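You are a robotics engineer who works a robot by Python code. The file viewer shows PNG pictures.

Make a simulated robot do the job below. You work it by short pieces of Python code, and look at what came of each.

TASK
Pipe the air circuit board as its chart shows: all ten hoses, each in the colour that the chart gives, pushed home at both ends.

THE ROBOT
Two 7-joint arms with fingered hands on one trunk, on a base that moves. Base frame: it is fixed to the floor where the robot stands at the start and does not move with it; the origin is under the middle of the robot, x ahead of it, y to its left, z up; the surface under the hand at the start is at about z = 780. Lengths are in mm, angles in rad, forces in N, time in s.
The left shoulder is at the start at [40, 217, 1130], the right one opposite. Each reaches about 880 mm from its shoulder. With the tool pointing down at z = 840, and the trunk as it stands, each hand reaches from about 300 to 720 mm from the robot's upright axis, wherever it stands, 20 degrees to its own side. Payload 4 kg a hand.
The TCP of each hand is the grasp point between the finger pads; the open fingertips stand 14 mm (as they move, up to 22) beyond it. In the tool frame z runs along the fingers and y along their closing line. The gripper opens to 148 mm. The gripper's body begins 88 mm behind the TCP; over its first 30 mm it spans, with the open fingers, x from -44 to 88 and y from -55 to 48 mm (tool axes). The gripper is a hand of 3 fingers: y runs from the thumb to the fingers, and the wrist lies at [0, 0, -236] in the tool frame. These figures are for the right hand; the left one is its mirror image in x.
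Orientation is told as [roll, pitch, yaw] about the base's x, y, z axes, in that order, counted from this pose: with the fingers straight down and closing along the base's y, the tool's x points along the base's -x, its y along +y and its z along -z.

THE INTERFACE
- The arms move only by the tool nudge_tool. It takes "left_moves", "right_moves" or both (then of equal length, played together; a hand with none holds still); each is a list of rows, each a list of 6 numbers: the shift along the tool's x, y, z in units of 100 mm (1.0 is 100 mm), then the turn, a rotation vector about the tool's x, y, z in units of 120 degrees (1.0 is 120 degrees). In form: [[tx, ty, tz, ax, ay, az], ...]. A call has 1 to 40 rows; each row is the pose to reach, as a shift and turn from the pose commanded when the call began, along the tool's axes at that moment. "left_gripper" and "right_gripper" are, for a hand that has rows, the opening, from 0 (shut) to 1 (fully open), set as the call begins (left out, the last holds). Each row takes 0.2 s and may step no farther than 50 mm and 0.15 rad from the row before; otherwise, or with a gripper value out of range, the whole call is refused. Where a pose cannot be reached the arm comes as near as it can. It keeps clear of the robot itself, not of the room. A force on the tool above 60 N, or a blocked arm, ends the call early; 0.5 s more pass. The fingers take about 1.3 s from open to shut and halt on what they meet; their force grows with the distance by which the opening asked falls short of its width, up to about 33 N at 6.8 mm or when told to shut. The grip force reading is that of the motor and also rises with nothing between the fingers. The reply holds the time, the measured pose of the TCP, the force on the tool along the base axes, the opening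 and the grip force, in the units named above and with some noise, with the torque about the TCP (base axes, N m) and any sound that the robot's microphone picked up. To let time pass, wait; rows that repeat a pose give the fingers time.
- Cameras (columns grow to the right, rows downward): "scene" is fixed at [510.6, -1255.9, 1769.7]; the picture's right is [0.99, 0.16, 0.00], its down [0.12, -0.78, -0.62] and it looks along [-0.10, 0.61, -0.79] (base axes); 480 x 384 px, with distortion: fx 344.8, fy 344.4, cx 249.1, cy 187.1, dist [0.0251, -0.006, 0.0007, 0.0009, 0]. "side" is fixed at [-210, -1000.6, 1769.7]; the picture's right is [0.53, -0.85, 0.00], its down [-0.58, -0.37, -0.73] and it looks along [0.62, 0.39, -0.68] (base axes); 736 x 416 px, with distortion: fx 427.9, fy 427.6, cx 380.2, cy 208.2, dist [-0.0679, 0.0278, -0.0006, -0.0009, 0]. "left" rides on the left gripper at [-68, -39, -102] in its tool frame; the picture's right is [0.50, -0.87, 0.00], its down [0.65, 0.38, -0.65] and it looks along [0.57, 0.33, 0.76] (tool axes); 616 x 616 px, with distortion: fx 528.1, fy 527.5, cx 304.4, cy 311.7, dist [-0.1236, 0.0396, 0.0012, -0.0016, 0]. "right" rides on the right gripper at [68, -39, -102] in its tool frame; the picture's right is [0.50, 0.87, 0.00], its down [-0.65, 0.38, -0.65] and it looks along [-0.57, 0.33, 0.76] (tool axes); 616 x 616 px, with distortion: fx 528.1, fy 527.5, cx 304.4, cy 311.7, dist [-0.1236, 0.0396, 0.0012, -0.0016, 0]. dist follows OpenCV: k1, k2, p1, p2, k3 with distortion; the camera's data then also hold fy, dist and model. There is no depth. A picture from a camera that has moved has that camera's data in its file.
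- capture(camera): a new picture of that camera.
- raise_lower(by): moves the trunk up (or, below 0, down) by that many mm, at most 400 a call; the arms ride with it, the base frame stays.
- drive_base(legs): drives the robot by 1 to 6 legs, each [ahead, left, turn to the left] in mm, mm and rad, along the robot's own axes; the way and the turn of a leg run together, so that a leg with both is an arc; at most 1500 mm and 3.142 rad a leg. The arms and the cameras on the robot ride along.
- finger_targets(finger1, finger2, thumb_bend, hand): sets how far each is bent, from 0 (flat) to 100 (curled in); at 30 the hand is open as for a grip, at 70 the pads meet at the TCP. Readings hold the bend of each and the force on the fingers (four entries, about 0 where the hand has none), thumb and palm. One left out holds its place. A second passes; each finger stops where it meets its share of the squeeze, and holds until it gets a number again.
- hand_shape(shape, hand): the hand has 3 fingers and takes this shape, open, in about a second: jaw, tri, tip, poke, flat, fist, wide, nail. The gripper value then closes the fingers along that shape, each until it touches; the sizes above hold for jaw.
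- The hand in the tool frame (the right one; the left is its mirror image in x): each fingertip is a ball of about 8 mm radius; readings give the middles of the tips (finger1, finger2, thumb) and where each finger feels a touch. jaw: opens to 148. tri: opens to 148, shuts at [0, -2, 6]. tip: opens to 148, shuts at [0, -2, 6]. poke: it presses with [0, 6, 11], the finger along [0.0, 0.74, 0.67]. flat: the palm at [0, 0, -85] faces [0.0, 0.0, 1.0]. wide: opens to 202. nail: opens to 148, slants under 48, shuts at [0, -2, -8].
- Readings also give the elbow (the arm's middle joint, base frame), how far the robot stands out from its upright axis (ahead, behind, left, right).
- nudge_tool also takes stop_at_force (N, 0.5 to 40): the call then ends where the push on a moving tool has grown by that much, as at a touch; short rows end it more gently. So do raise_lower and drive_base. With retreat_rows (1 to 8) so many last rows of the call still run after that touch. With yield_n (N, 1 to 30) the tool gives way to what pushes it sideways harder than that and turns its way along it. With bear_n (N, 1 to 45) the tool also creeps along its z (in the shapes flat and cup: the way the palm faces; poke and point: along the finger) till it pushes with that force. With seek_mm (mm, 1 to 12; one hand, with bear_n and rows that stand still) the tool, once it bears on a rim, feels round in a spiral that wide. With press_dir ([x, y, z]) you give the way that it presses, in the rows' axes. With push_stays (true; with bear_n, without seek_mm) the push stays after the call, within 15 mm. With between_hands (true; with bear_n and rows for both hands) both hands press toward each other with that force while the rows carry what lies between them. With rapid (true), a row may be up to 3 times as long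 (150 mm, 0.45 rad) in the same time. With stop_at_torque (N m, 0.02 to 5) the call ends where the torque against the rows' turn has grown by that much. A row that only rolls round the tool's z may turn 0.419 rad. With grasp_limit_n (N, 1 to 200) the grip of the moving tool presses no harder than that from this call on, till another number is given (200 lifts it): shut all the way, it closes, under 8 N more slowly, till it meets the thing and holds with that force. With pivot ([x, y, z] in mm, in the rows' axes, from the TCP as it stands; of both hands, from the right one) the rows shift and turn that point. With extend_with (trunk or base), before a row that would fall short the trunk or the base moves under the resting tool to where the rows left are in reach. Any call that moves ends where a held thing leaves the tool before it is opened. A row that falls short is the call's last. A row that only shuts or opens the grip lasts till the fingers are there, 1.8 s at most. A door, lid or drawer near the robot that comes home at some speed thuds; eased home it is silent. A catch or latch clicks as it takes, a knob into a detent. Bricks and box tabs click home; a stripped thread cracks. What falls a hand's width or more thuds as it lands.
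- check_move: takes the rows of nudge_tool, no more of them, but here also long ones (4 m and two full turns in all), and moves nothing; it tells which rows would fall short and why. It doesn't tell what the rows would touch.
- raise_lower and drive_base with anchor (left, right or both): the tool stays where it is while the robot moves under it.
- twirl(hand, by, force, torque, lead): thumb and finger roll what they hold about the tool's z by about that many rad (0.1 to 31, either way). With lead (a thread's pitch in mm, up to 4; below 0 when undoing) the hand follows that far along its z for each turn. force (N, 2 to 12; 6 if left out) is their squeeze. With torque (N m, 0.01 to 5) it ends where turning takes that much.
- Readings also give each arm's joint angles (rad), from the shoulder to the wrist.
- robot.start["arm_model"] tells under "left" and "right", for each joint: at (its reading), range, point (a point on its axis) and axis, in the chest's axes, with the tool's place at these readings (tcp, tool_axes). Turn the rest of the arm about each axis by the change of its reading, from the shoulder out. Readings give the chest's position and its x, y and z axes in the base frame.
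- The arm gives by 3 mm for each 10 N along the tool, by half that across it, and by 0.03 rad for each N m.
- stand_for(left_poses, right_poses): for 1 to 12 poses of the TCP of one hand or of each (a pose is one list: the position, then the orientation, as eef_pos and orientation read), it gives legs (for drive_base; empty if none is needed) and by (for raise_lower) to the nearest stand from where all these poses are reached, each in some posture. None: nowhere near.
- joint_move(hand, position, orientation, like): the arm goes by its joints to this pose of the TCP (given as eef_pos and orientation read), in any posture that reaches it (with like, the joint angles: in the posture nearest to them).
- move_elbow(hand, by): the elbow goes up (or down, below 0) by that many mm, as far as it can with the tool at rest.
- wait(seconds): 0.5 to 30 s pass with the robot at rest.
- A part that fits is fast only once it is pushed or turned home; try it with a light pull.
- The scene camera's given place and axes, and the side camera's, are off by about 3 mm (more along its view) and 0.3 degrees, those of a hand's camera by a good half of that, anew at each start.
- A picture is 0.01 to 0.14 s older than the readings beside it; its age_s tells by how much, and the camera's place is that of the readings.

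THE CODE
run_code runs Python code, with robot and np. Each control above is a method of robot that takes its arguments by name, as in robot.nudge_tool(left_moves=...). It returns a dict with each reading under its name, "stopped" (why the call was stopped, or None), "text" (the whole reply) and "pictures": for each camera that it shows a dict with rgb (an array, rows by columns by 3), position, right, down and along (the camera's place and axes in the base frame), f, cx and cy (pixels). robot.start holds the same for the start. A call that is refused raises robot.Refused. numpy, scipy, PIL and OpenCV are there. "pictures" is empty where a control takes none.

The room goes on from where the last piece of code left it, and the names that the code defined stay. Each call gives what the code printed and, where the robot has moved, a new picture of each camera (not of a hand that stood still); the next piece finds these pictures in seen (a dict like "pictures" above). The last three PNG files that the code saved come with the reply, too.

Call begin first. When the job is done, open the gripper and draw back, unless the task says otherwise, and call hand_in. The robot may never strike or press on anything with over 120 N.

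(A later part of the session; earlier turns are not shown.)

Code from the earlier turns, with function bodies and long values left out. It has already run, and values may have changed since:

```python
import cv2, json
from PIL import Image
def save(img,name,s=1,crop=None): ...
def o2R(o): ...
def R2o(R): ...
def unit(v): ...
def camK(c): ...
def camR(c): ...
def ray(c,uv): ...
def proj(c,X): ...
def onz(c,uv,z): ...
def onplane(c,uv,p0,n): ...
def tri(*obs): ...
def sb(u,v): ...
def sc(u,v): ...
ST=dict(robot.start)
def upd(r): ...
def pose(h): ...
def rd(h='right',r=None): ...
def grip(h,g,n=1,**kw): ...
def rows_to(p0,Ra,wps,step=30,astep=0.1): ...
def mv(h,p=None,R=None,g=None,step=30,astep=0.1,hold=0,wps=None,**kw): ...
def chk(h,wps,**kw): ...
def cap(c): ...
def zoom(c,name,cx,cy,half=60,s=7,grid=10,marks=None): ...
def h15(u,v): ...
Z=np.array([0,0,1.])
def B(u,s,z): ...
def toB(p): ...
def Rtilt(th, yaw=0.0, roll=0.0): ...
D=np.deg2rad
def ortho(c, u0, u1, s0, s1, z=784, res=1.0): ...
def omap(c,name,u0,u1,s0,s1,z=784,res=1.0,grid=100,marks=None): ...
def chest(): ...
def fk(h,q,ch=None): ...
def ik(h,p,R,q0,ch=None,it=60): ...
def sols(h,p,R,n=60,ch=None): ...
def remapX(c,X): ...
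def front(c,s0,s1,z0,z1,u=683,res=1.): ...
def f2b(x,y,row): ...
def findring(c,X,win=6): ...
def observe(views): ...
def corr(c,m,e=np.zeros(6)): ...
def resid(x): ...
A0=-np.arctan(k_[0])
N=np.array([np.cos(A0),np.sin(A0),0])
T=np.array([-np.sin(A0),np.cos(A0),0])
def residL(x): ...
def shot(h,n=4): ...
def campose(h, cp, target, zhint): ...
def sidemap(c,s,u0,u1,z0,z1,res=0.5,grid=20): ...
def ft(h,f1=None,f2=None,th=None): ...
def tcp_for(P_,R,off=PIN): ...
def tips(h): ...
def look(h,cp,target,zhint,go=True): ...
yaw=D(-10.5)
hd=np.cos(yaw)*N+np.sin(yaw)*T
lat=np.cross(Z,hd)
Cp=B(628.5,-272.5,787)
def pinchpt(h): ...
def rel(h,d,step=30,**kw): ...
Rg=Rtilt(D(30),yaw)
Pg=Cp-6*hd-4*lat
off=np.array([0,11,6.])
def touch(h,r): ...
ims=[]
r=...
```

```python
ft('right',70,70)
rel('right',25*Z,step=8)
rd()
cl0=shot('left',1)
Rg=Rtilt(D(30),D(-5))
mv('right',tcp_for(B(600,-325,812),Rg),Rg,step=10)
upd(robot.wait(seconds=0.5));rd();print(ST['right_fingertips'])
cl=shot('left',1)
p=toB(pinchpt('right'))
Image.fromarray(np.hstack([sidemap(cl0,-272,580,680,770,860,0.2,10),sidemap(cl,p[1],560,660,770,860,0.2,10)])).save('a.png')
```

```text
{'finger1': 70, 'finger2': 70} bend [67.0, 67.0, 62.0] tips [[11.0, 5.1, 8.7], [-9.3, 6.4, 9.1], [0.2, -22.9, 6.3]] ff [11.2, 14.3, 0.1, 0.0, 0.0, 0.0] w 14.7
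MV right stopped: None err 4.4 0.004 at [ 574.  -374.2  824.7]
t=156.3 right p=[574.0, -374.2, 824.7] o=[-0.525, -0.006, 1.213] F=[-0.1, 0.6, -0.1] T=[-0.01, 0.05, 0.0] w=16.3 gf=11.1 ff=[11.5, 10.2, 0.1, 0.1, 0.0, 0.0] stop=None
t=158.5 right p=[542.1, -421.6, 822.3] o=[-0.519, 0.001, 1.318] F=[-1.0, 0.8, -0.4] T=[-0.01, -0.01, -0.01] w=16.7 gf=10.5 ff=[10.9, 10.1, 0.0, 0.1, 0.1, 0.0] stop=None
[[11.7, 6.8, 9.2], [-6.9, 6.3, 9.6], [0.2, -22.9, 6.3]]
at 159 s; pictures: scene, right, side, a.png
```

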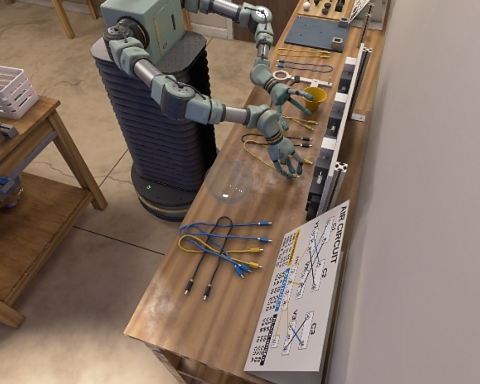

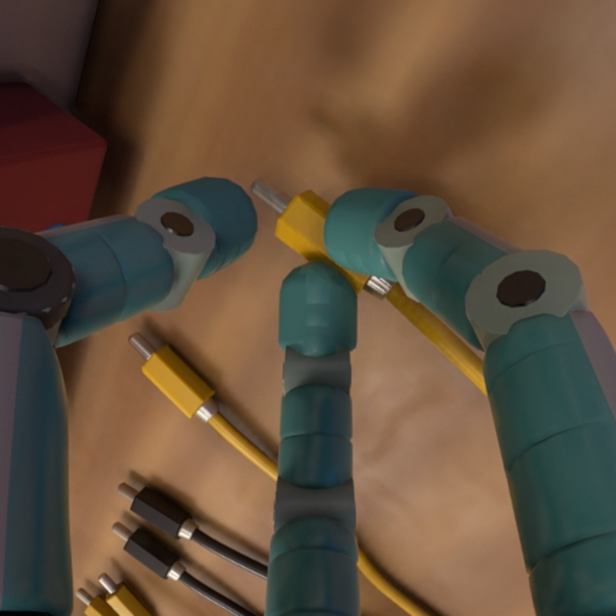

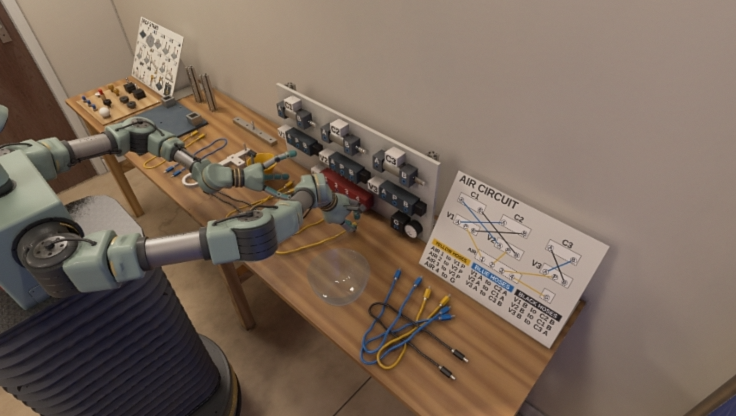

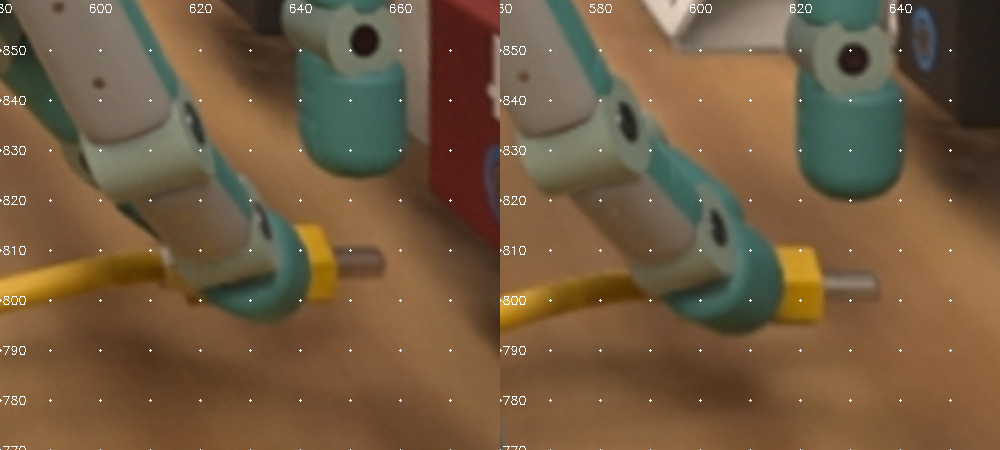

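```python
r=rel('right',-22*Z,step=2,stop_at_force=2); print(tips('right'))
ft('right',61,61,60)
rel('right',12*Z)
Rg=Rtilt(D(52),D(-5))
mv('right',tcp_for(B(600,-325,825),Rg),Rg,step=10)
upd(robot.wait(seconds=0.5))
cr=shot('right',1);cl=shot('left',1)
Image.fromarray(np.hstack([omap(c,None,565,655,-370,-280,z=787,res=0.18,grid=10) for c in (cr,cl)])).save('a.png')
```

```text
MV right stopped: stopped in row 2 (right hand): the held thing left the tool; the commanded pose is now the measured one err 22.1 0.0 at [ 542.3 -421.3  822.4]
[[ 604.686 -316.236  825.529]
 [ 599.943 -318.952  811.219]
 [ 627.545 -327.745  828.288]]
{'finger1': 61, 'finger2': 61, 'thumb_bend': 60} bend [62.0, 61.0, 60.0] tips [[19.9, 12.3, 5.6], [-21.2, 12.5, 5.9], [-0.4, -27.1, 6.5]] ff [0.0, 0.1, 0.1, 0.0, 0.1, 0.0] w 28.1
at 165 s; pictures: scene, right, side, a.png
```

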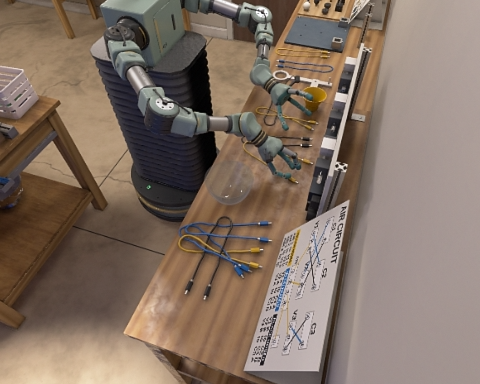

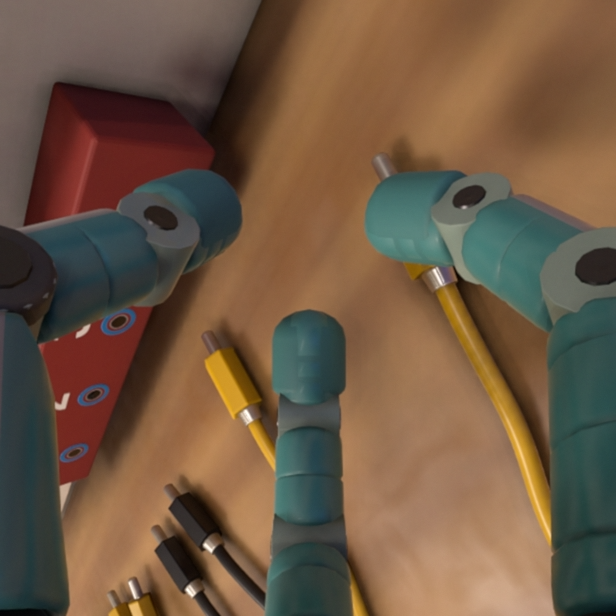

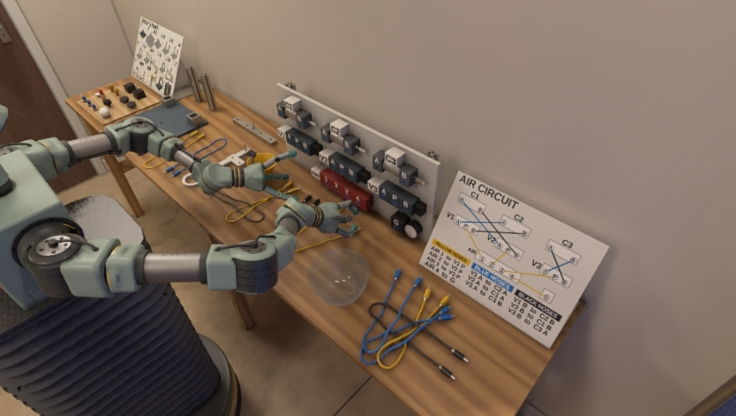

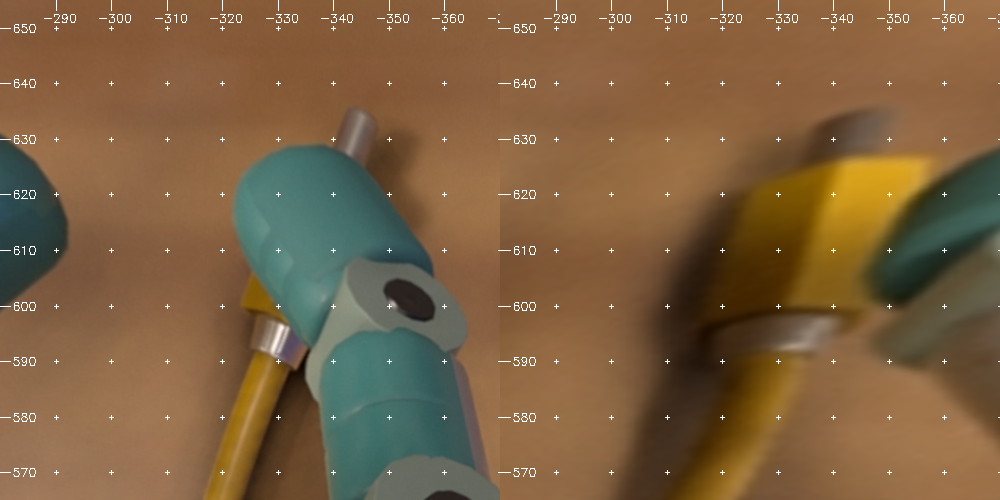

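```python
def hdv(yaw): 
    hd=np.cos(yaw)*N+np.sin(yaw)*T; return hd,np.cross(Z,hd)
yaw=D(-21);hd,lat=hdv(yaw)
Cp=B(610.5,-335,787)
Rg=Rtilt(D(52),yaw);Pg=Cp-6*hd
ft('right',63,63,60)
off=np.array([0,10,6.])
mv('right',tcp_for(Pg+22*Z,Rg,off),Rg,step=10,hold=2)
print(tips('right'),toB(Pg))
r=mv('right',tcp_for(Pg-2*Z,Rg,off),Rg,step=2,stop_at_force=3)
rd();print(tips('right'),touch('right',r))
```

```text
{'finger1': 63, 'finger2': 63, 'thumb_bend': 60} bend [63.0, 63.0, 60.0] tips [[17.8, 10.5, 6.2], [-17.6, 10.0, 5.8], [-0.4, -27.1, 6.5]] ff [0.0, 0.1, 0.0, 0.0, 0.1, 0.0] w 26.8
[[ 597.684 -350.687  808.31 ]
 [ 610.388 -317.645  808.95 ]
 [ 626.06  -342.103  837.741]] [ 604.899 -332.85   787.   ]
MV right stopped: stopped in row 12 (right hand): the force on the tool changed by as much as was asked; the commanded pose now lies on the row's line, as far along as the tool got err 4.6 0.003 at [ 542.9 -429.5  801.2]
t=170.1 right p=[542.9, -429.5, 801.2] o=[-0.91, 0.0, 1.037] F=[1.1, -0.5, 3.6] T=[-0.01, -0.02, -0.03] w=26.4 gf=1.8 ff=[1.7, 2.1, 0.0, 0.0, 0.1, 0.0] stop=stopped in row 12 (right hand): the force on the tool changed by as much as was asked; the commanded pose now lies on the row's line, as far along as the tool got
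[[ 598.752 -349.614  789.105]
 [ 609.699 -316.003  788.517]
 [ 627.046 -340.998  818.606]] ['right_touch: [[21.2, 16.8, 10.6], [-20.4, 18.8, 10.2], -]']
at 170 s; pictures: scene, right, side
```

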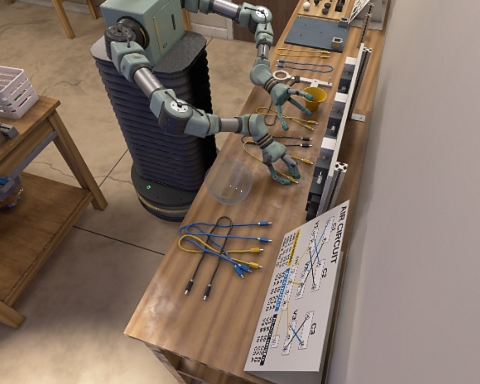

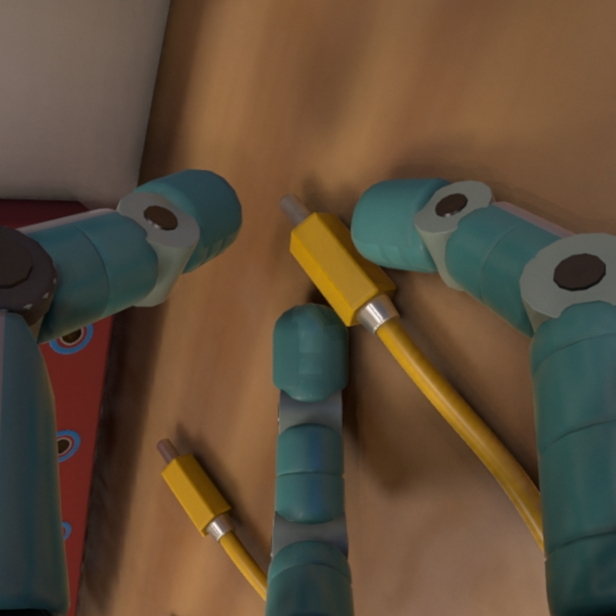

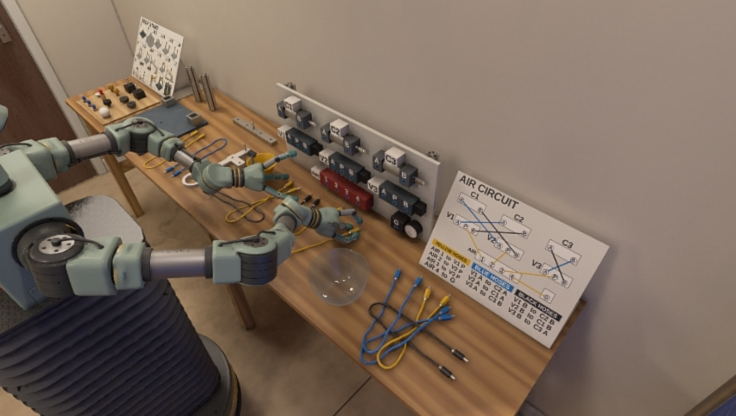

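```python
def nud(h,d,n=1,**kw):
    # shift by d (base frame) from the commanded pose
    R=pose(h)[1];d=R.T@np.array(d,float)/100
    rows=[[float(v) for v in d*(i+1)/n]+[0,0,0] for i in range(n)]
    return upd(robot.nudge_tool(**{h+'_moves':rows},**kw))
def sh(h,r): print('  F',ST[h+'_ft_force'],'tips',tips(h).round(1).tolist(),'ff',ST[h+'_finger forces'],touch(h,r),r['stopped'])
r=ft('right',65,65);sh('right',r)
r=nud('right',-5*Z,5,stop_at_force=4);sh('right',r)
r=ft('right',66,66);sh('right',r)
r=nud('right',-1.2*Z,2);sh('right',r)
r=ft('right',67,67);sh('right',r)
r=ft('right',68,68);sh('right',r)
r=nud('right',25*Z,5);sh('right',r)
r=upd(robot.wait(seconds=2));sh('right',r)
cl=shot('left',1);p=toB(pinchpt('right'))
Image.fromarray(sidemap(cl,p[1],560,660,770,860,0.15,10)).save('a.png')
```

```text
{'finger1': 65, 'finger2': 65} bend [63.0, 63.0, 60.0] tips [[16.4, 12.2, 7.3], [-17.1, 12.2, 4.7], [-0.4, -27.1, 6.5]] ff [1.0, 1.6, 0.1, 0.0, 0.0, 0.0] w 26.9
  F [-0.8, -0.1, 3.1] tips [[598.8, -348.2, 788.2], [608.8, -316.2, 789.8], [626.8, -340.9, 819.7]] ff [1.0, 1.6, 0.1, 0.0, 0.0, 0.0] ['right_touch: [[19.3, 19.2, 11.0], [-20.9, 20.2, 10.3], -]'] None
  F [0.2, -0.8, -0.3] tips [[600.7, -346.6, 789.4], [609.9, -318.8, 789.9], [626.6, -340.3, 817.0]] ff [0.3, 0.2, 0.1, 0.0, 0.0, 0.1] [] stopped in row 2 (right hand): the held thing left the tool; the commanded pose is now the measured one
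{'finger1': 66, 'finger2': 66} bend [67.0, 66.0, 60.0] tips [[12.1, 8.8, 4.6], [-14.0, 8.1, 3.8], [-0.4, -27.1, 6.5]] ff [2.0, 2.1, 0.1, 0.0, 0.1, 0.0] w 22.4
  F [-0.1, 0.3, 0.3] tips [[600.1, -344.0, 789.7], [609.3, -319.6, 790.8], [626.6, -340.8, 816.9]] ff [2.0, 2.1, 0.1, 0.0, 0.1, 0.0] ['right_touch: [[7.0, 11.1, 6.3], [-8.0, 10.9, 6.0], -]'] None
  F [0.5, -0.1, 1.8] tips [[600.0, -343.4, 789.4], [609.2, -319.6, 790.4], [626.5, -340.8, 816.5]] ff [2.5, 2.6, 0.1, 0.0, 0.0, 0.1] ['right_touch: [[7.6, 10.6, 7.0], [-9.2, 10.2, 6.1], -]'] None
{'finger1': 67, 'finger2': 67} bend [67.0, 67.0, 60.0] tips [[12.4, 4.8, 8.0], [-10.5, 4.2, 7.7], [-0.4, -27.1, 6.5]] ff [5.1, 5.2, 0.0, 0.0, 0.0, 0.1] w 18.6
  F [0.4, -0.7, 3.0] tips [[604.8, -345.6, 791.0], [613.1, -324.3, 791.6], [626.5, -340.2, 817.1]] ff [5.1, 5.2, 0.0, 0.0, 0.0, 0.1] ['right_touch: [[7.3, 7.4, 8.5], [-6.7, 7.9, 9.5], -]'] None
{'finger1': 68, 'finger2': 68} bend [67.0, 67.0, 60.0] tips [[11.2, 7.2, 6.4], [-12.2, 6.9, 6.1], [-0.4, -27.1, 6.5]] ff [6.9, 6.2, 0.0, 0.1, 0.1, 0.1] w 19.8
  F [-0.2, -0.2, 3.2] tips [[602.5, -342.9, 790.8], [610.9, -321.1, 791.2], [626.4, -339.6, 817.8]] ff [6.9, 6.2, 0.0, 0.1, 0.1, 0.1] ['right_touch: [[5.9, 8.8, 8.1], [-6.7, 9.2, 7.5], -]'] None
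  F [0.3, -0.4, 0.2] tips [[605.7, -344.5, 815.1], [612.6, -324.8, 815.4], [627.4, -340.8, 839.2]] ff [3.8, 3.6, 0.1, 0.0, 0.0, 0.0] ['right_touch: [[7.4, 6.8, 10.1], [-4.8, 7.5, 9.9], -]'] None
  F [0.2, -0.1, 0.4] tips [[605.5, -344.9, 815.1], [612.4, -325.2, 815.4], [627.1, -341.1, 839.2]] ff [3.9, 3.2, 0.0, 0.0, 0.0, 0.1] ['right_touch: [[5.2, 6.8, 11.6], [-5.4, 6.6, 8.5], -]'] None
at 180 s; pictures: scene, right, side, a.png
```

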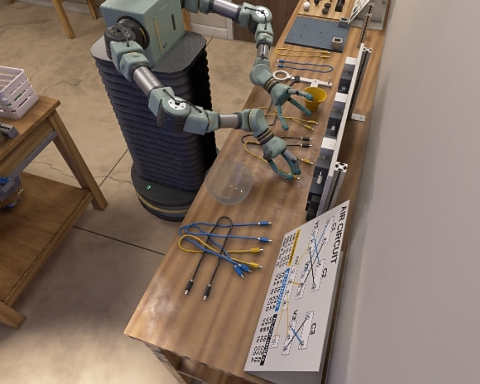

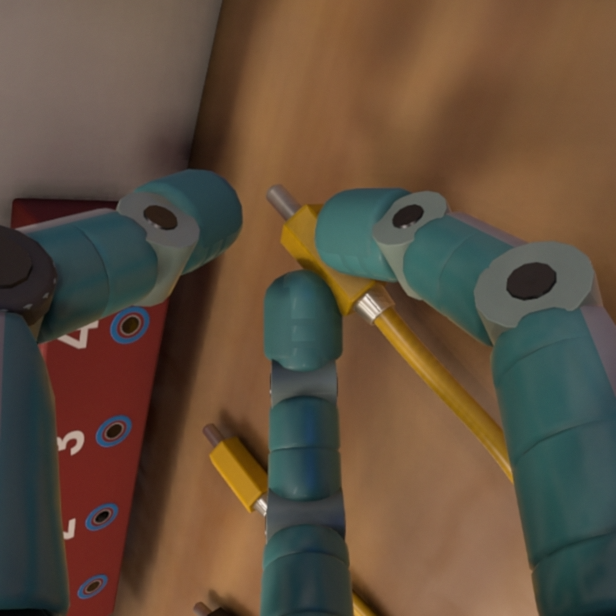

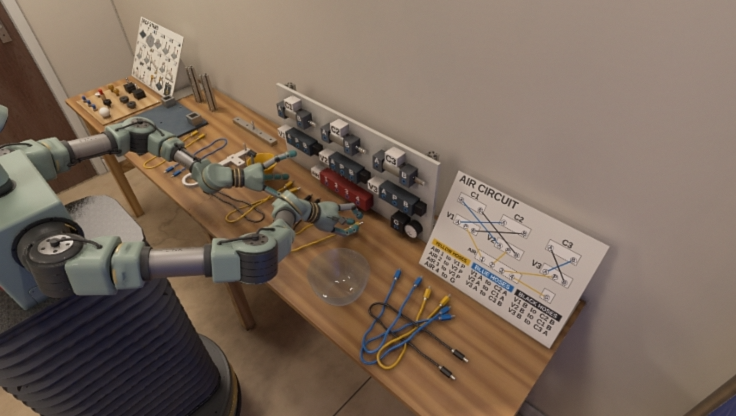

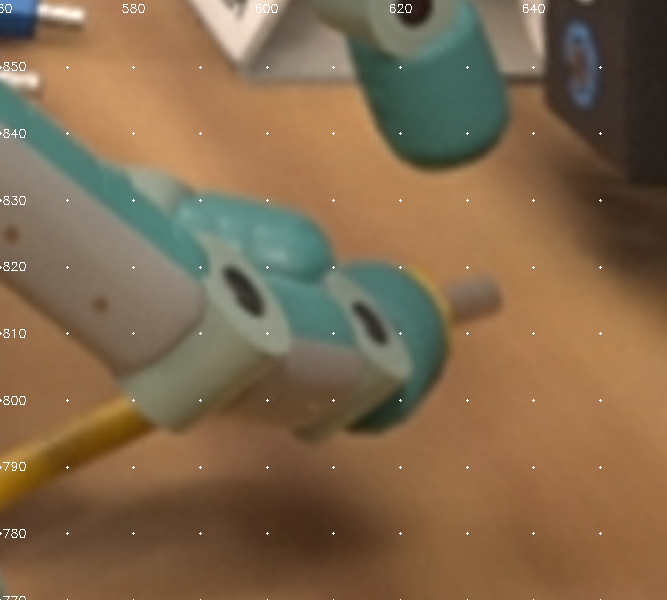

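```python
import re
def tw(h,r):
    t=touch(h,r)
    if not t: return []
    p,R=pose(h);out=[]
    for m in re.findall(r'\[([-\d.]+), ([-\d.]+), ([-\d.]+)\]',t[0]): out.append(toB(p+R@np.array(m,float)).round(1).tolist())
    return out
def sh(h,r): print('  F',ST[h+'_ft_force'],'tipz',tips(h)[:,2].round(1),'bend',ST[h+'_bend'],'ff',ST[h+'_finger forces'][:5],'touch',tw(h,r),(r['stopped'] or '')[:70])
r=nud('right',-28*Z,14,stop_at_force=2);sh('right',r)
r=ft('right',65.5,65.5);sh('right',r)
for i in range(4):
    r=nud('right',-1.5*Z,2);sh('right',r)
    if ST['right_ft_force'][2]>12: break
r=ft('right',67,67);sh('right',r)
print(r['text'])
```

```text
F [0.6, -2.4, 5.6] tipz [795.  794.3 822.5] bend [67.0, 66.0, 60.0] ff [3.8, 3.8, 0.1, 0.1, 0.0] touch [[607.9, -340.4, 791.0], [612.3, -330.7, 790.3]] stopped in row 14 (right hand): the force on the tool changed by as mu
{'finger1': 65.5, 'finger2': 65.5} bend [65.0, 64.0, 60.0] tips [[13.2, 10.8, 5.8], [-14.6, 11.0, 8.1], [-0.4, -27.1, 6.5]] ff [2.5, 2.6, 0.0, 0.0, 0.0, 0.0] w 24.6
  F [0.5, 0.1, 1.5] tipz [789.  787.5 818.5] bend [65.0, 64.0, 60.0] ff [2.5, 2.6, 0.0, 0.0, 0.0] touch [[601.2, -339.3, 787.4], [608.1, -324.9, 786.4]] 
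  F [0.1, 0.1, 4.1] tipz [789.4 788.8 819.6] bend [65.0, 64.0, 60.0] ff [3.9, 4.5, 0.1, 0.0, 0.1] touch [[599.8, -340.2, 785.1], [608.3, -319.7, 784.4]] 
  F [-0.5, 0.1, 5.4] tipz [789.3 788.7 819.5] bend [65.0, 64.0, 60.0] ff [4.5, 5.7, 0.0, 0.1, 0.1] touch [[599.4, -341.4, 783.4], [608.3, -319.9, 783.5]] 
  F [0.7, -0.6, 4.8] tipz [790.6 791.7 818.1] bend [66.0, 66.0, 60.0] ff [5.5, 5.4, 0.1, 0.0, 0.0] touch [[606.1, -340.8, 789.1], [611.8, -326.6, 787.8]] 
  F [-1.1, 1.3, 4.7] tipz [788.9 788.4 815. ] bend [66.0, 66.0, 60.0] ff [3.5, 4.0, 0.1, 0.0, 0.0] touch [[605.8, -342.7, 786.4], [614.1, -326.6, 786.6]] 
{'finger1': 67, 'finger2': 67} bend [66.0, 66.0, 60.0] tips [[11.4, 7.3, 7.1], [-13.0, 8.0, 5.5], [-0.4, -27.1, 6.5]] ff [7.8, 9.2, 0.1, 0.0, 0.1, 0.1] w 21.2
  F [-1.2, 2.1, 4.4] tipz [788.6 789.  816.2] bend [66.0, 66.0, 60.0] ff [7.8, 9.2, 0.1, 0.0, 0.1] touch [[605.3, -338.8, 787.3], [610.0, -324.3, 786.1]] 
t: 188.5
left_eef_pos: [549.5, -180.4, 895.6]
left_orientation: [-1.334, 0.105, 0.937]
left_ft_force: [-0.6, -0.4, 0.4]
left_mean force: [0.14, -0.16, -0.07]
left_torque: [-0.02, -0.01, 0.0]
left_gripper_width: 147.9
left_gripper_force: 0.0
left_shape: jaw
left_bend: [30.0, 30.0, 30.0]
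left_finger forces: [0.0, 0.0, 0.0, 0.1, 0.0, 0.1]
left_fingertips: [[-70.5, 41.2, 6.1], [70.4, 41.7, 6.6], [0.2, -81.8, 6.0]]
left_joint angles: [1.342, 0.248, -1.81, 1.536, 0.087, -0.974, -1.016]
left_elbow: [324.6, 222.1, 1044.1]
right_eef_pos: [543.2, -428.4, 798.7]
right_orientation: [-0.912, -0.002, 1.037]
right_ft_force: [-1.2, 2.1, 4.4]
right_mean force: [0.59, -0.55, 5.8]
right_torque: [0.02, 0.0, -0.06]
right_gripper_width: 21.2
right_gripper_force: 8.4
right_shape: fingers
right_bend: [66.0, 66.0, 60.0]
right_finger forces: [7.8, 9.2, 0.1, 0.0, 0.1, 0.1]
right_fingertips: [[11.4, 7.3, 7.1], [-13.0, 8.0, 5.5], [-0.4, -27.1, 6.5]]
right_touch: [[6.5, 8.4, 7.7], [-8.8, 9.9, 7.9], -]
right_joint angles: [1.326, 0.66, -1.765, 1.379, 0.74, -1.168, -1.203]
right_elbow: [146.1, -448.4, 1052.5]
trunk travel left (down, up): [-301.0, 205.0]
robot x, y, heading: [-106.0, 19.9, -0.175]
stands out: [753.0, 276.0, 346.0, 492.0]
chest position: [-105.1, 18.9, 1130.5]
chest axes: [[0.9843, -0.1764, -0.004], [0.1764, 0.9843, 0.0004], [0.0039, -0.0012, 1.0]]
at 189 s; pictures: scene, right, side
```

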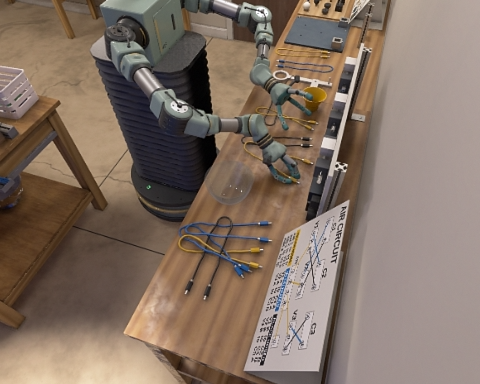

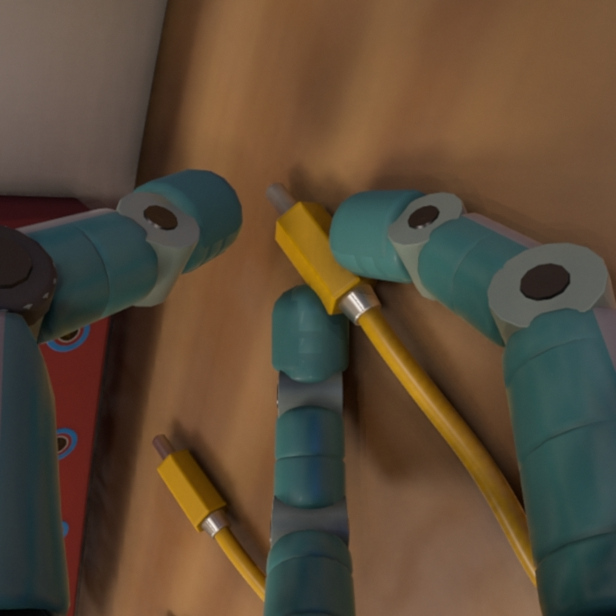

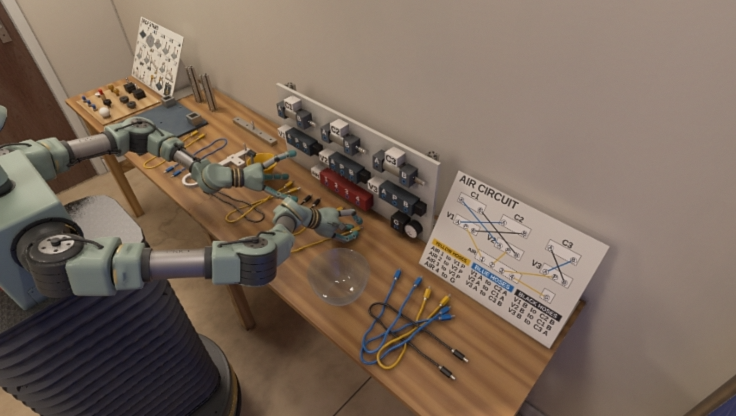

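```python
for t in (67,69,70,71):
    r=upd(robot.finger_targets(hand='right',thumb_bend=t));sh('right',r)
    if ST['right_finger forces'][4]>1.5 or ST['right_finger forces'][2]>1.5: break
c0=shot('right',1)
r=nud('right',30*Z,6);sh('right',r)
r=upd(robot.wait(seconds=2));sh('right',r);print(ST['right_fingertips'])
cl=shot('left',1);p=toB(pinchpt('right'))
Image.fromarray(sidemap(cl,p[1],560,660,770,860,0.15,10)).save('a.png')
```

```text
F [-1.5, 0.2, 4.8] tipz [788.5 788.5 803.6] bend [66.0, 66.0, 67.0] ff [4.6, 4.2, 0.0, 0.1, 0.0] touch [[605.3, -341.7, 785.2], [611.4, -324.3, 784.5]] 
  F [0.3, 0.4, 5.3] tipz [788.3 788.6 801.6] bend [66.0, 66.0, 69.0] ff [9.0, 10.2, 0.1, 0.1, 0.0] touch [[605.2, -341.3, 784.9], [610.3, -327.9, 785.9]] 
  F [-1.0, 2.2, 4.8] tipz [788.9 788.5 801.1] bend [66.0, 66.0, 69.0] ff [3.6, 4.5, 0.0, 0.0, 0.2] touch [[604.9, -340.0, 787.3], [609.9, -324.3, 786.3]] 
  F [1.8, -1.6, 5.6] tipz [789.8 788.5 800.5] bend [67.0, 66.0, 70.0] ff [8.6, 8.2, 0.0, 0.0, 1.5] touch [[605.1, -339.9, 787.6], [609.4, -326.0, 786.4], [615.3, -338.3, 794.2]] 
  F [-0.3, 0.1, -0.6] tipz [798.6 798.7 809.1] bend [67.0, 67.0, 70.0] ff [0.1, 0.1, 0.1, 0.1, 0.0] touch [] stopped in row 5 (right hand): the held thing left the tool; the comma
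  F [-0.7, 0.0, -0.1] tipz [797.8 798.5 809.4] bend [67.0, 67.0, 70.0] ff [0.1, 0.0, 0.0, 0.0, 0.0] touch [] 
[[10.8, 7.3, 6.5], [-11.4, 7.3, 5.2], [-0.5, -6.3, 5.0]]
at 196 s; pictures: scene, right, side, a.png
```

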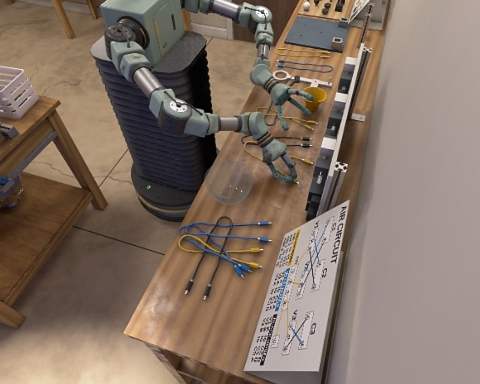

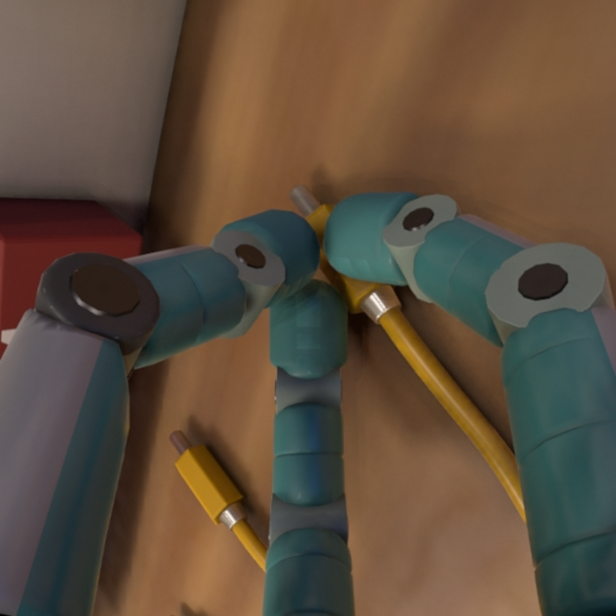

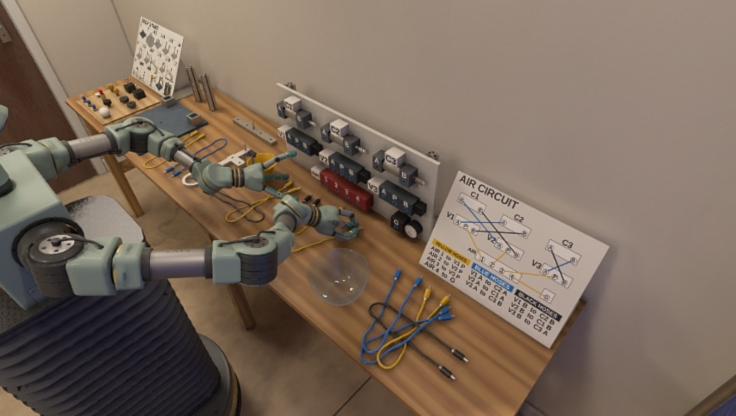

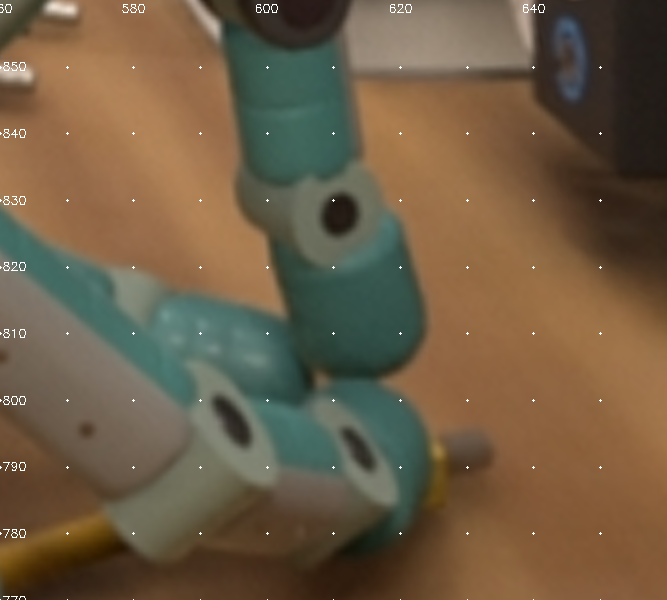

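```python
ft('right',60,60,60)
rel('right',60*Z-20*N)
def Rdown(yaw): return o2R([0,0,A0+yaw])
mv('left',B(480,60,1000),Rtilt(D(50)))
upd(robot.hand_shape(shape='jaw',hand='right'))
mv('right',B(480,-260,1000),Rdown(0))
upd(robot.wait(seconds=0.5))
cr=shot('right',1);print(ST['right_joint angles'])
omap(cr,'a.png',330,690,-450,50,z=783,res=0.5,grid=50);
```

```text
{'finger1': 60, 'finger2': 60, 'thumb_bend': 60} bend [60.0, 60.0, 61.0] tips [[22.8, 12.3, 6.2], [-22.5, 13.0, 5.8], [0.1, -27.1, 5.8]] ff [0.1, 0.0, 0.0, 0.0, 0.0, 0.1] w 30.9
[1.834, 0.593, -1.716, 1.239, 2.442, -2.012, -0.274]
at 206 s; pictures: scene, right, left, side, a.png
```

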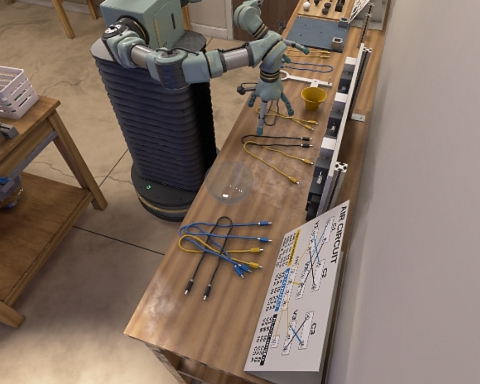

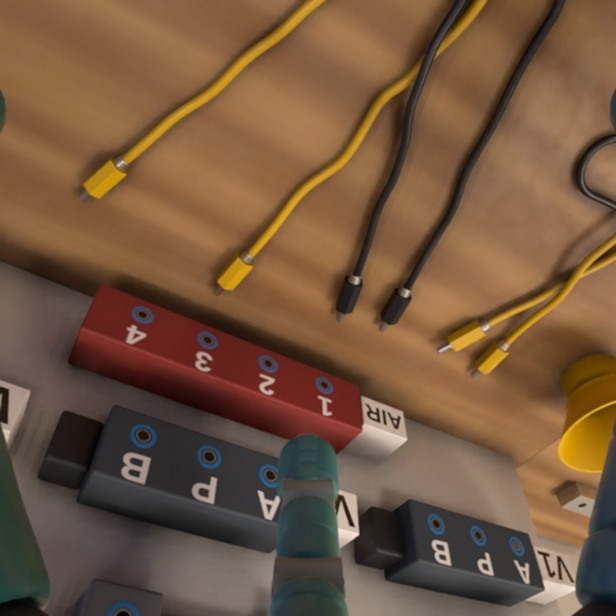

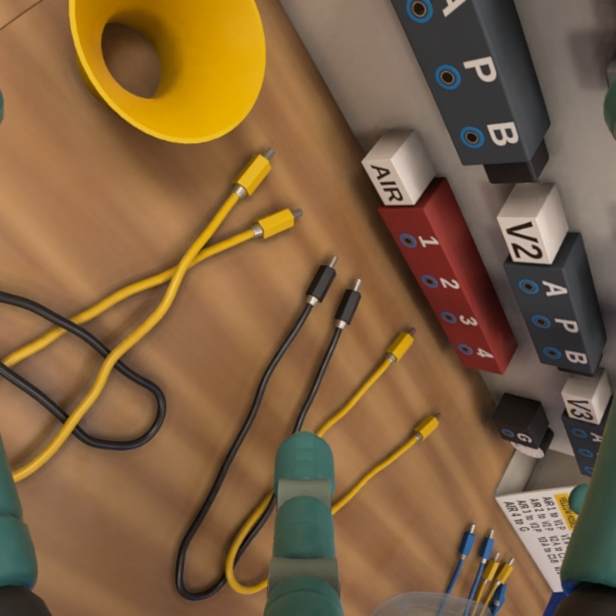

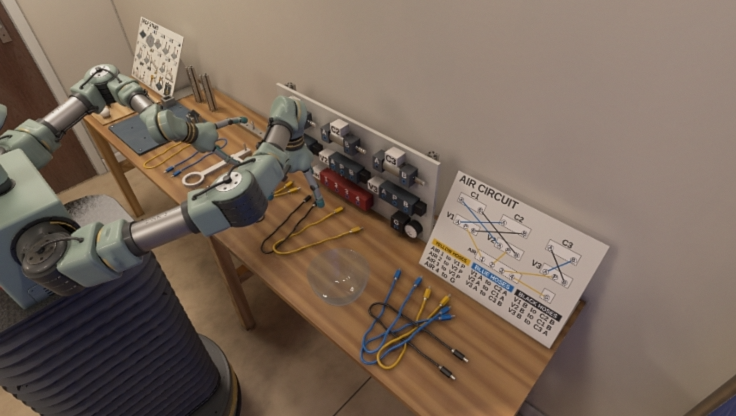

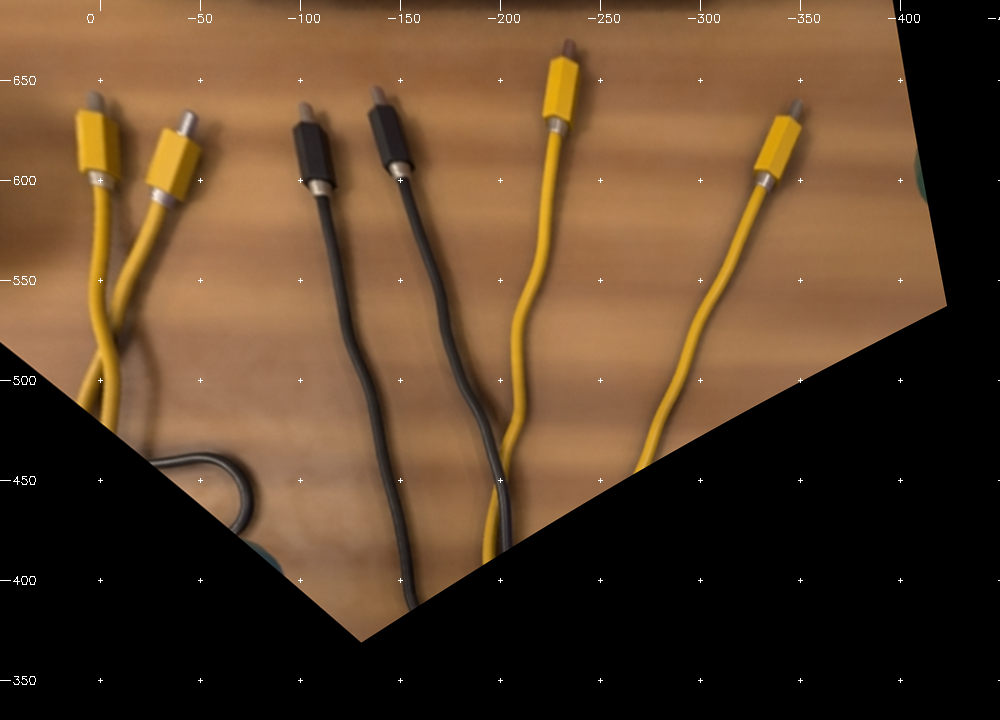

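```python
def still(h,n=3,g=None,**kw):
    a={h+'_moves':[[0]*6]*n}
    if g is not None: a[h+'_gripper']=g
    return upd(robot.nudge_tool(**a,**kw))
Rg=Rdown(D(-24));Pg=B(485,-284,780)
grip('right',0.15)
off=np.array([0,-2.5,14.])
mv('right',tcp_for(Pg+12*Z,Rg,off),Rg,hold=1)
r=mv('right',tcp_for(Pg-3*Z,Rg,off),Rg,step=2,stop_at_force=3);sh('right',r)
r=still('right',3,bear_n=5);sh('right',r)
r=still('right',8,g=0,bear_n=5,grasp_limit_n=10);sh('right',r);rd()
c0=shot('right',1);save(c0['rgb'],'a.png',2,(200,170,420,390))
r=nud('right',40*Z,5);sh('right',r);rd()
```

```text
MV right stopped: stopped in row 8 (right hand): the force on the tool changed by as much as was asked; the commanded pose now lies on the row's line, as far along as the tool got err 3.7 0.004 at [ 432.3 -357.6  794.6]
  F [-0.6, -0.5, 0.7] tipz [788.7 789.4 789.4] bend [64.0, 64.0, 64.0] ff [0.0, 0.1, 0.1, 0.0, 0.1] touch [] stopped in row 8 (right hand): the force on the tool changed by as muc
  F [-1.0, -0.2, 3.3] tipz [791.5 791.  790. ] bend [71.0, 72.0, 65.0] ff [0.0, 0.0, 0.1, 0.0, 1.7] touch [[482.1, -292.5, 780.5]] 
  F [0.3, 0.8, 4.0] tipz [788.7 788.8 789.1] bend [70.0, 69.0, 70.0] ff [0.1, 0.8, 0.0, 0.0, 0.0] touch [[494.4, -282.4, 780.2]] 
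t=215.7 right p=[432.8, -357.3, 795.8] o=[0.003, -0.003, -0.583] F=[0.3, 0.8, 4.0] T=[-0.03, -0.05, 0.03] w=0.1 gf=10.2 ff=[0.1, 0.8, 0.0, 0.0, 0.0, 0.0] stop=None
  F [0.0, 0.3, -0.4] tipz [828.5 828.3 827.5] bend [70.0, 71.0, 70.0] ff [0.1, 0.0, 0.1, 0.0, 0.0] touch [] 
t=217.3 right p=[432.1, -357.8, 834.2] o=[0.002, -0.002, -0.583] F=[0.0, 0.3, -0.4] T=[-0.02, -0.01, -0.03] w=0.1 gf=9.9 ff=[0.1, 0.0, 0.1, 0.0, 0.0, 0.0] stop=None
at 217 s; pictures: scene, right, side, a.png
```

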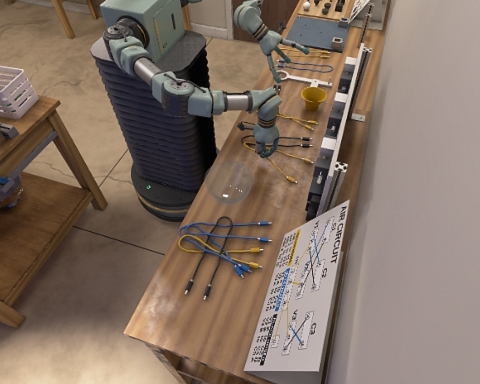

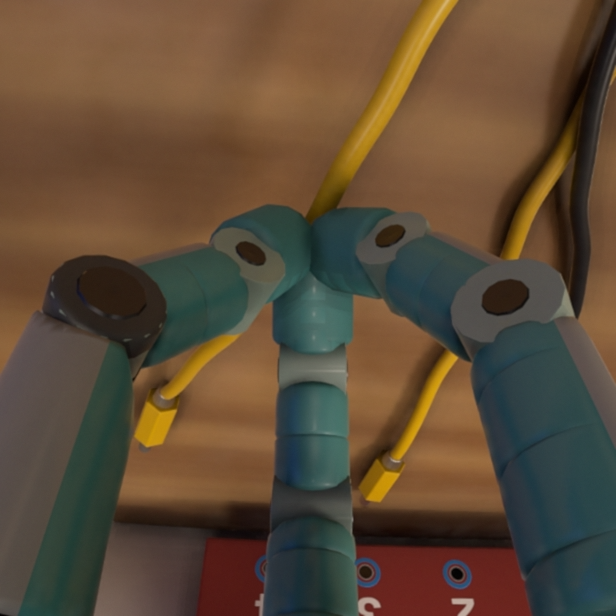

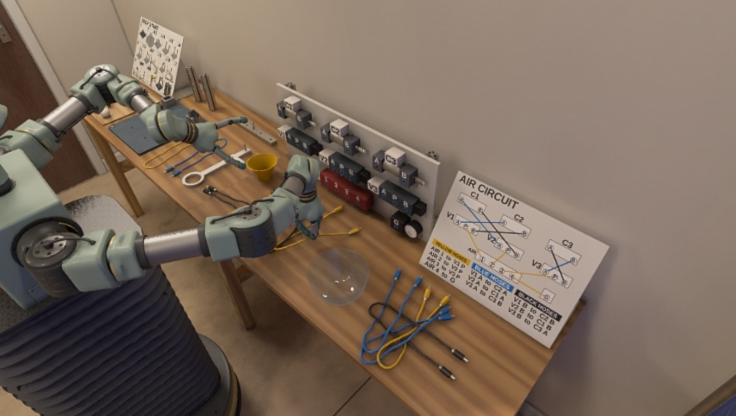

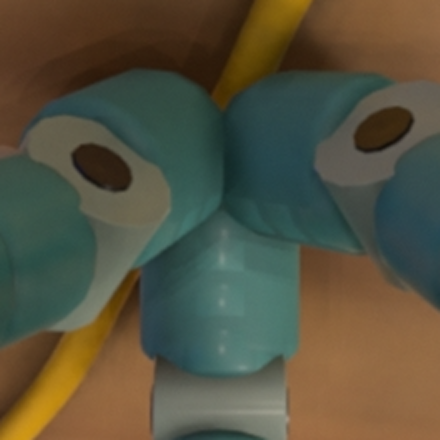

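```python
upd(robot.hand_shape(shape='nail',hand='right'))
grip('right',0.15)
print(ST['right_fingertips'])
off=np.array([0,-2.5,2.])
mv('right',tcp_for(Pg+12*Z,Rg,off),Rg,hold=1)
c0=shot('right',1)
r=mv('right',tcp_for(Pg-6*Z,Rg,off),Rg,step=2,stop_at_force=3);sh('right',r);rd()
r=still('right',8,g=0,bear_n=3,grasp_limit_n=5);sh('right',r);rd()
c1=shot('right',1);save(np.hstack([c['rgb'][170:420,180:440] for c in (c0,c1)]),'a.png',2)
r=nud('right',40*Z,5);sh('right',r);rd()
```

```text
[[17.7, 8.9, -7.9], [-15.8, 10.1, -7.0], [0.1, -17.8, -8.1]]
MV right stopped: stopped in row 10 (right hand): the force on the tool changed by as much as was asked; the commanded pose now lies on the row's line, as far along as the tool got err 5.4 0.004 at [ 432.7 -358.7  781.4]
  F [0.0, 0.0, 0.7] tipz [788.9 788.4 789.5] bend [70.0, 70.0, 58.0] ff [0.0, 0.0, 0.0, 0.0, 0.1] touch [] stopped in row 10 (right hand): the force on the tool changed by as mu
t=224.6 right p=[432.7, -358.7, 781.4] o=[-0.001, 0.002, -0.582] F=[0.0, 0.0, 0.7] T=[0.01, 0.02, 0.0] w=21.4 gf=0.1 ff=[0.0, 0.0, 0.0, 0.0, 0.1, 0.1] stop=stopped in row 10 (right hand): the force on the tool changed by as much as was asked; the commanded pose now lies on the row's line, as far along as the tool got
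  F [0.5, 1.2, 2.9] tipz [788.1 787.  788. ] bend [73.0, 73.0, 63.0] ff [0.0, 0.0, 0.1, 0.0, 0.0] touch [] 
t=226.9 right p=[433.8, -358.7, 781.0] o=[0.001, 0.0, -0.582] F=[0.5, 1.2, 2.9] T=[0.01, 0.05, 0.0] w=0.6 gf=5.2 ff=[0.0, 0.0, 0.1, 0.0, 0.0, 0.1] stop=None
  F [-0.7, 0.6, 0.9] tipz [827.5 826.4 827.4] bend [73.0, 73.0, 63.0] ff [0.1, 0.0, 0.1, 0.0, 0.0] touch [] 
t=228.5 right p=[432.0, -358.1, 820.4] o=[-0.001, 0.002, -0.582] F=[-0.7, 0.6, 0.9] T=[0.03, 0.03, 0.01] w=0.7 gf=4.7 ff=[0.1, 0.0, 0.1, 0.0, 0.0, 0.0] stop=None
at 228 s; pictures: scene, right, side, a.png
```

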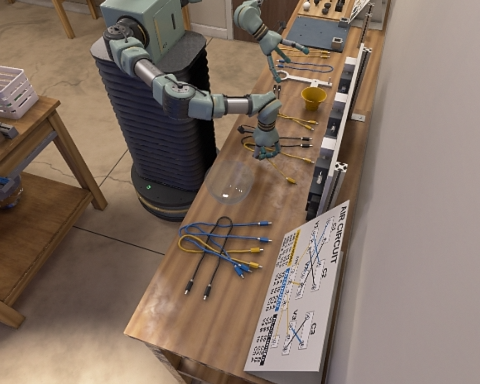

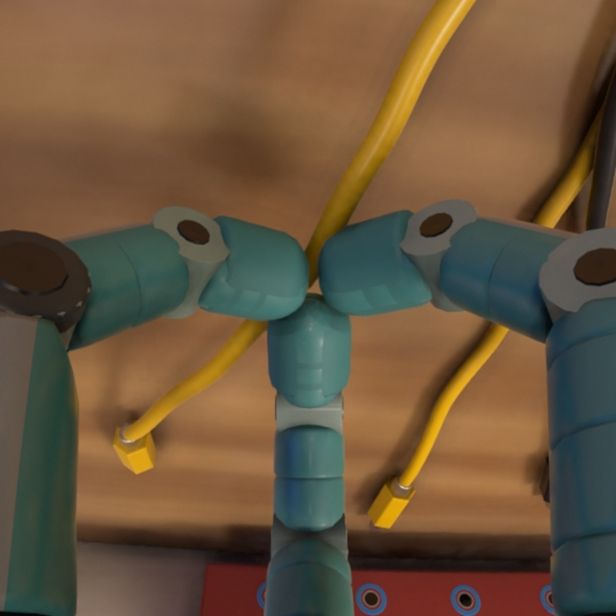

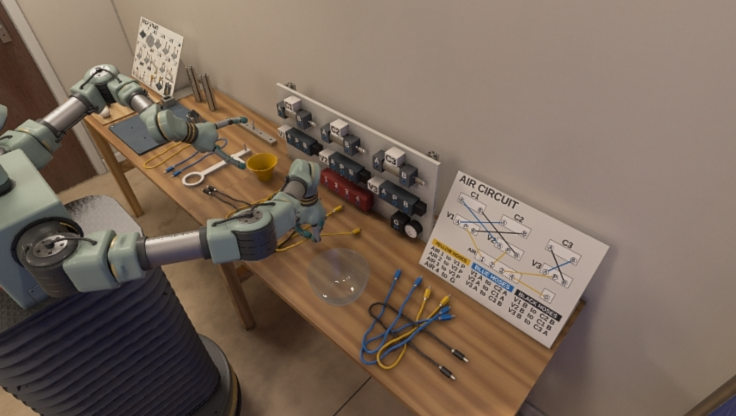

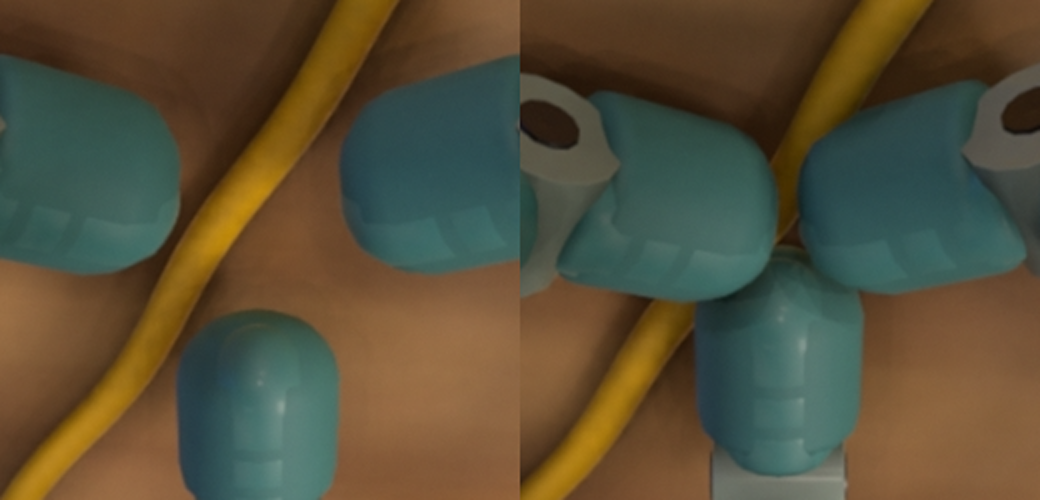

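```python
look('left',B(480,60,960),B(520,-290,900),N)
cl0=shot('left',1)
r=nud('right',140*Z,14);sh('right',r);rd()
upd(robot.wait(seconds=1.5))
cl=shot('left',1)
Image.fromarray(np.hstack([sidemap(c,-300,380,680,770,1020,0.5,20) for c in (cl0,cl)])).save('a.png')
```

```text
tcp [502. -65. 939.] tips/wrist [[451.0, -129.0, 928.0], [534.0, -28.0, 873.0], [534.0, -52.0, 1013.0], [329.0, 93.0, 966.0]] every row is in reach
  F [0.1, -0.1, -1.1] tipz [968.6 967.5 968.5] bend [73.0, 73.0, 63.0] ff [0.0, 0.0, 0.1, 0.0, 0.1] touch [] 
t=234.1 right p=[432.6, -360.1, 961.5] o=[-0.001, 0.002, -0.582] F=[0.1, -0.1, -1.1] T=[-0.02, 0.01, 0.01] w=0.6 gf=5.2 ff=[0.0, 0.0, 0.1, 0.0, 0.1, 0.0] stop=None
at 236 s; pictures: scene, right, left, side, a.png
```

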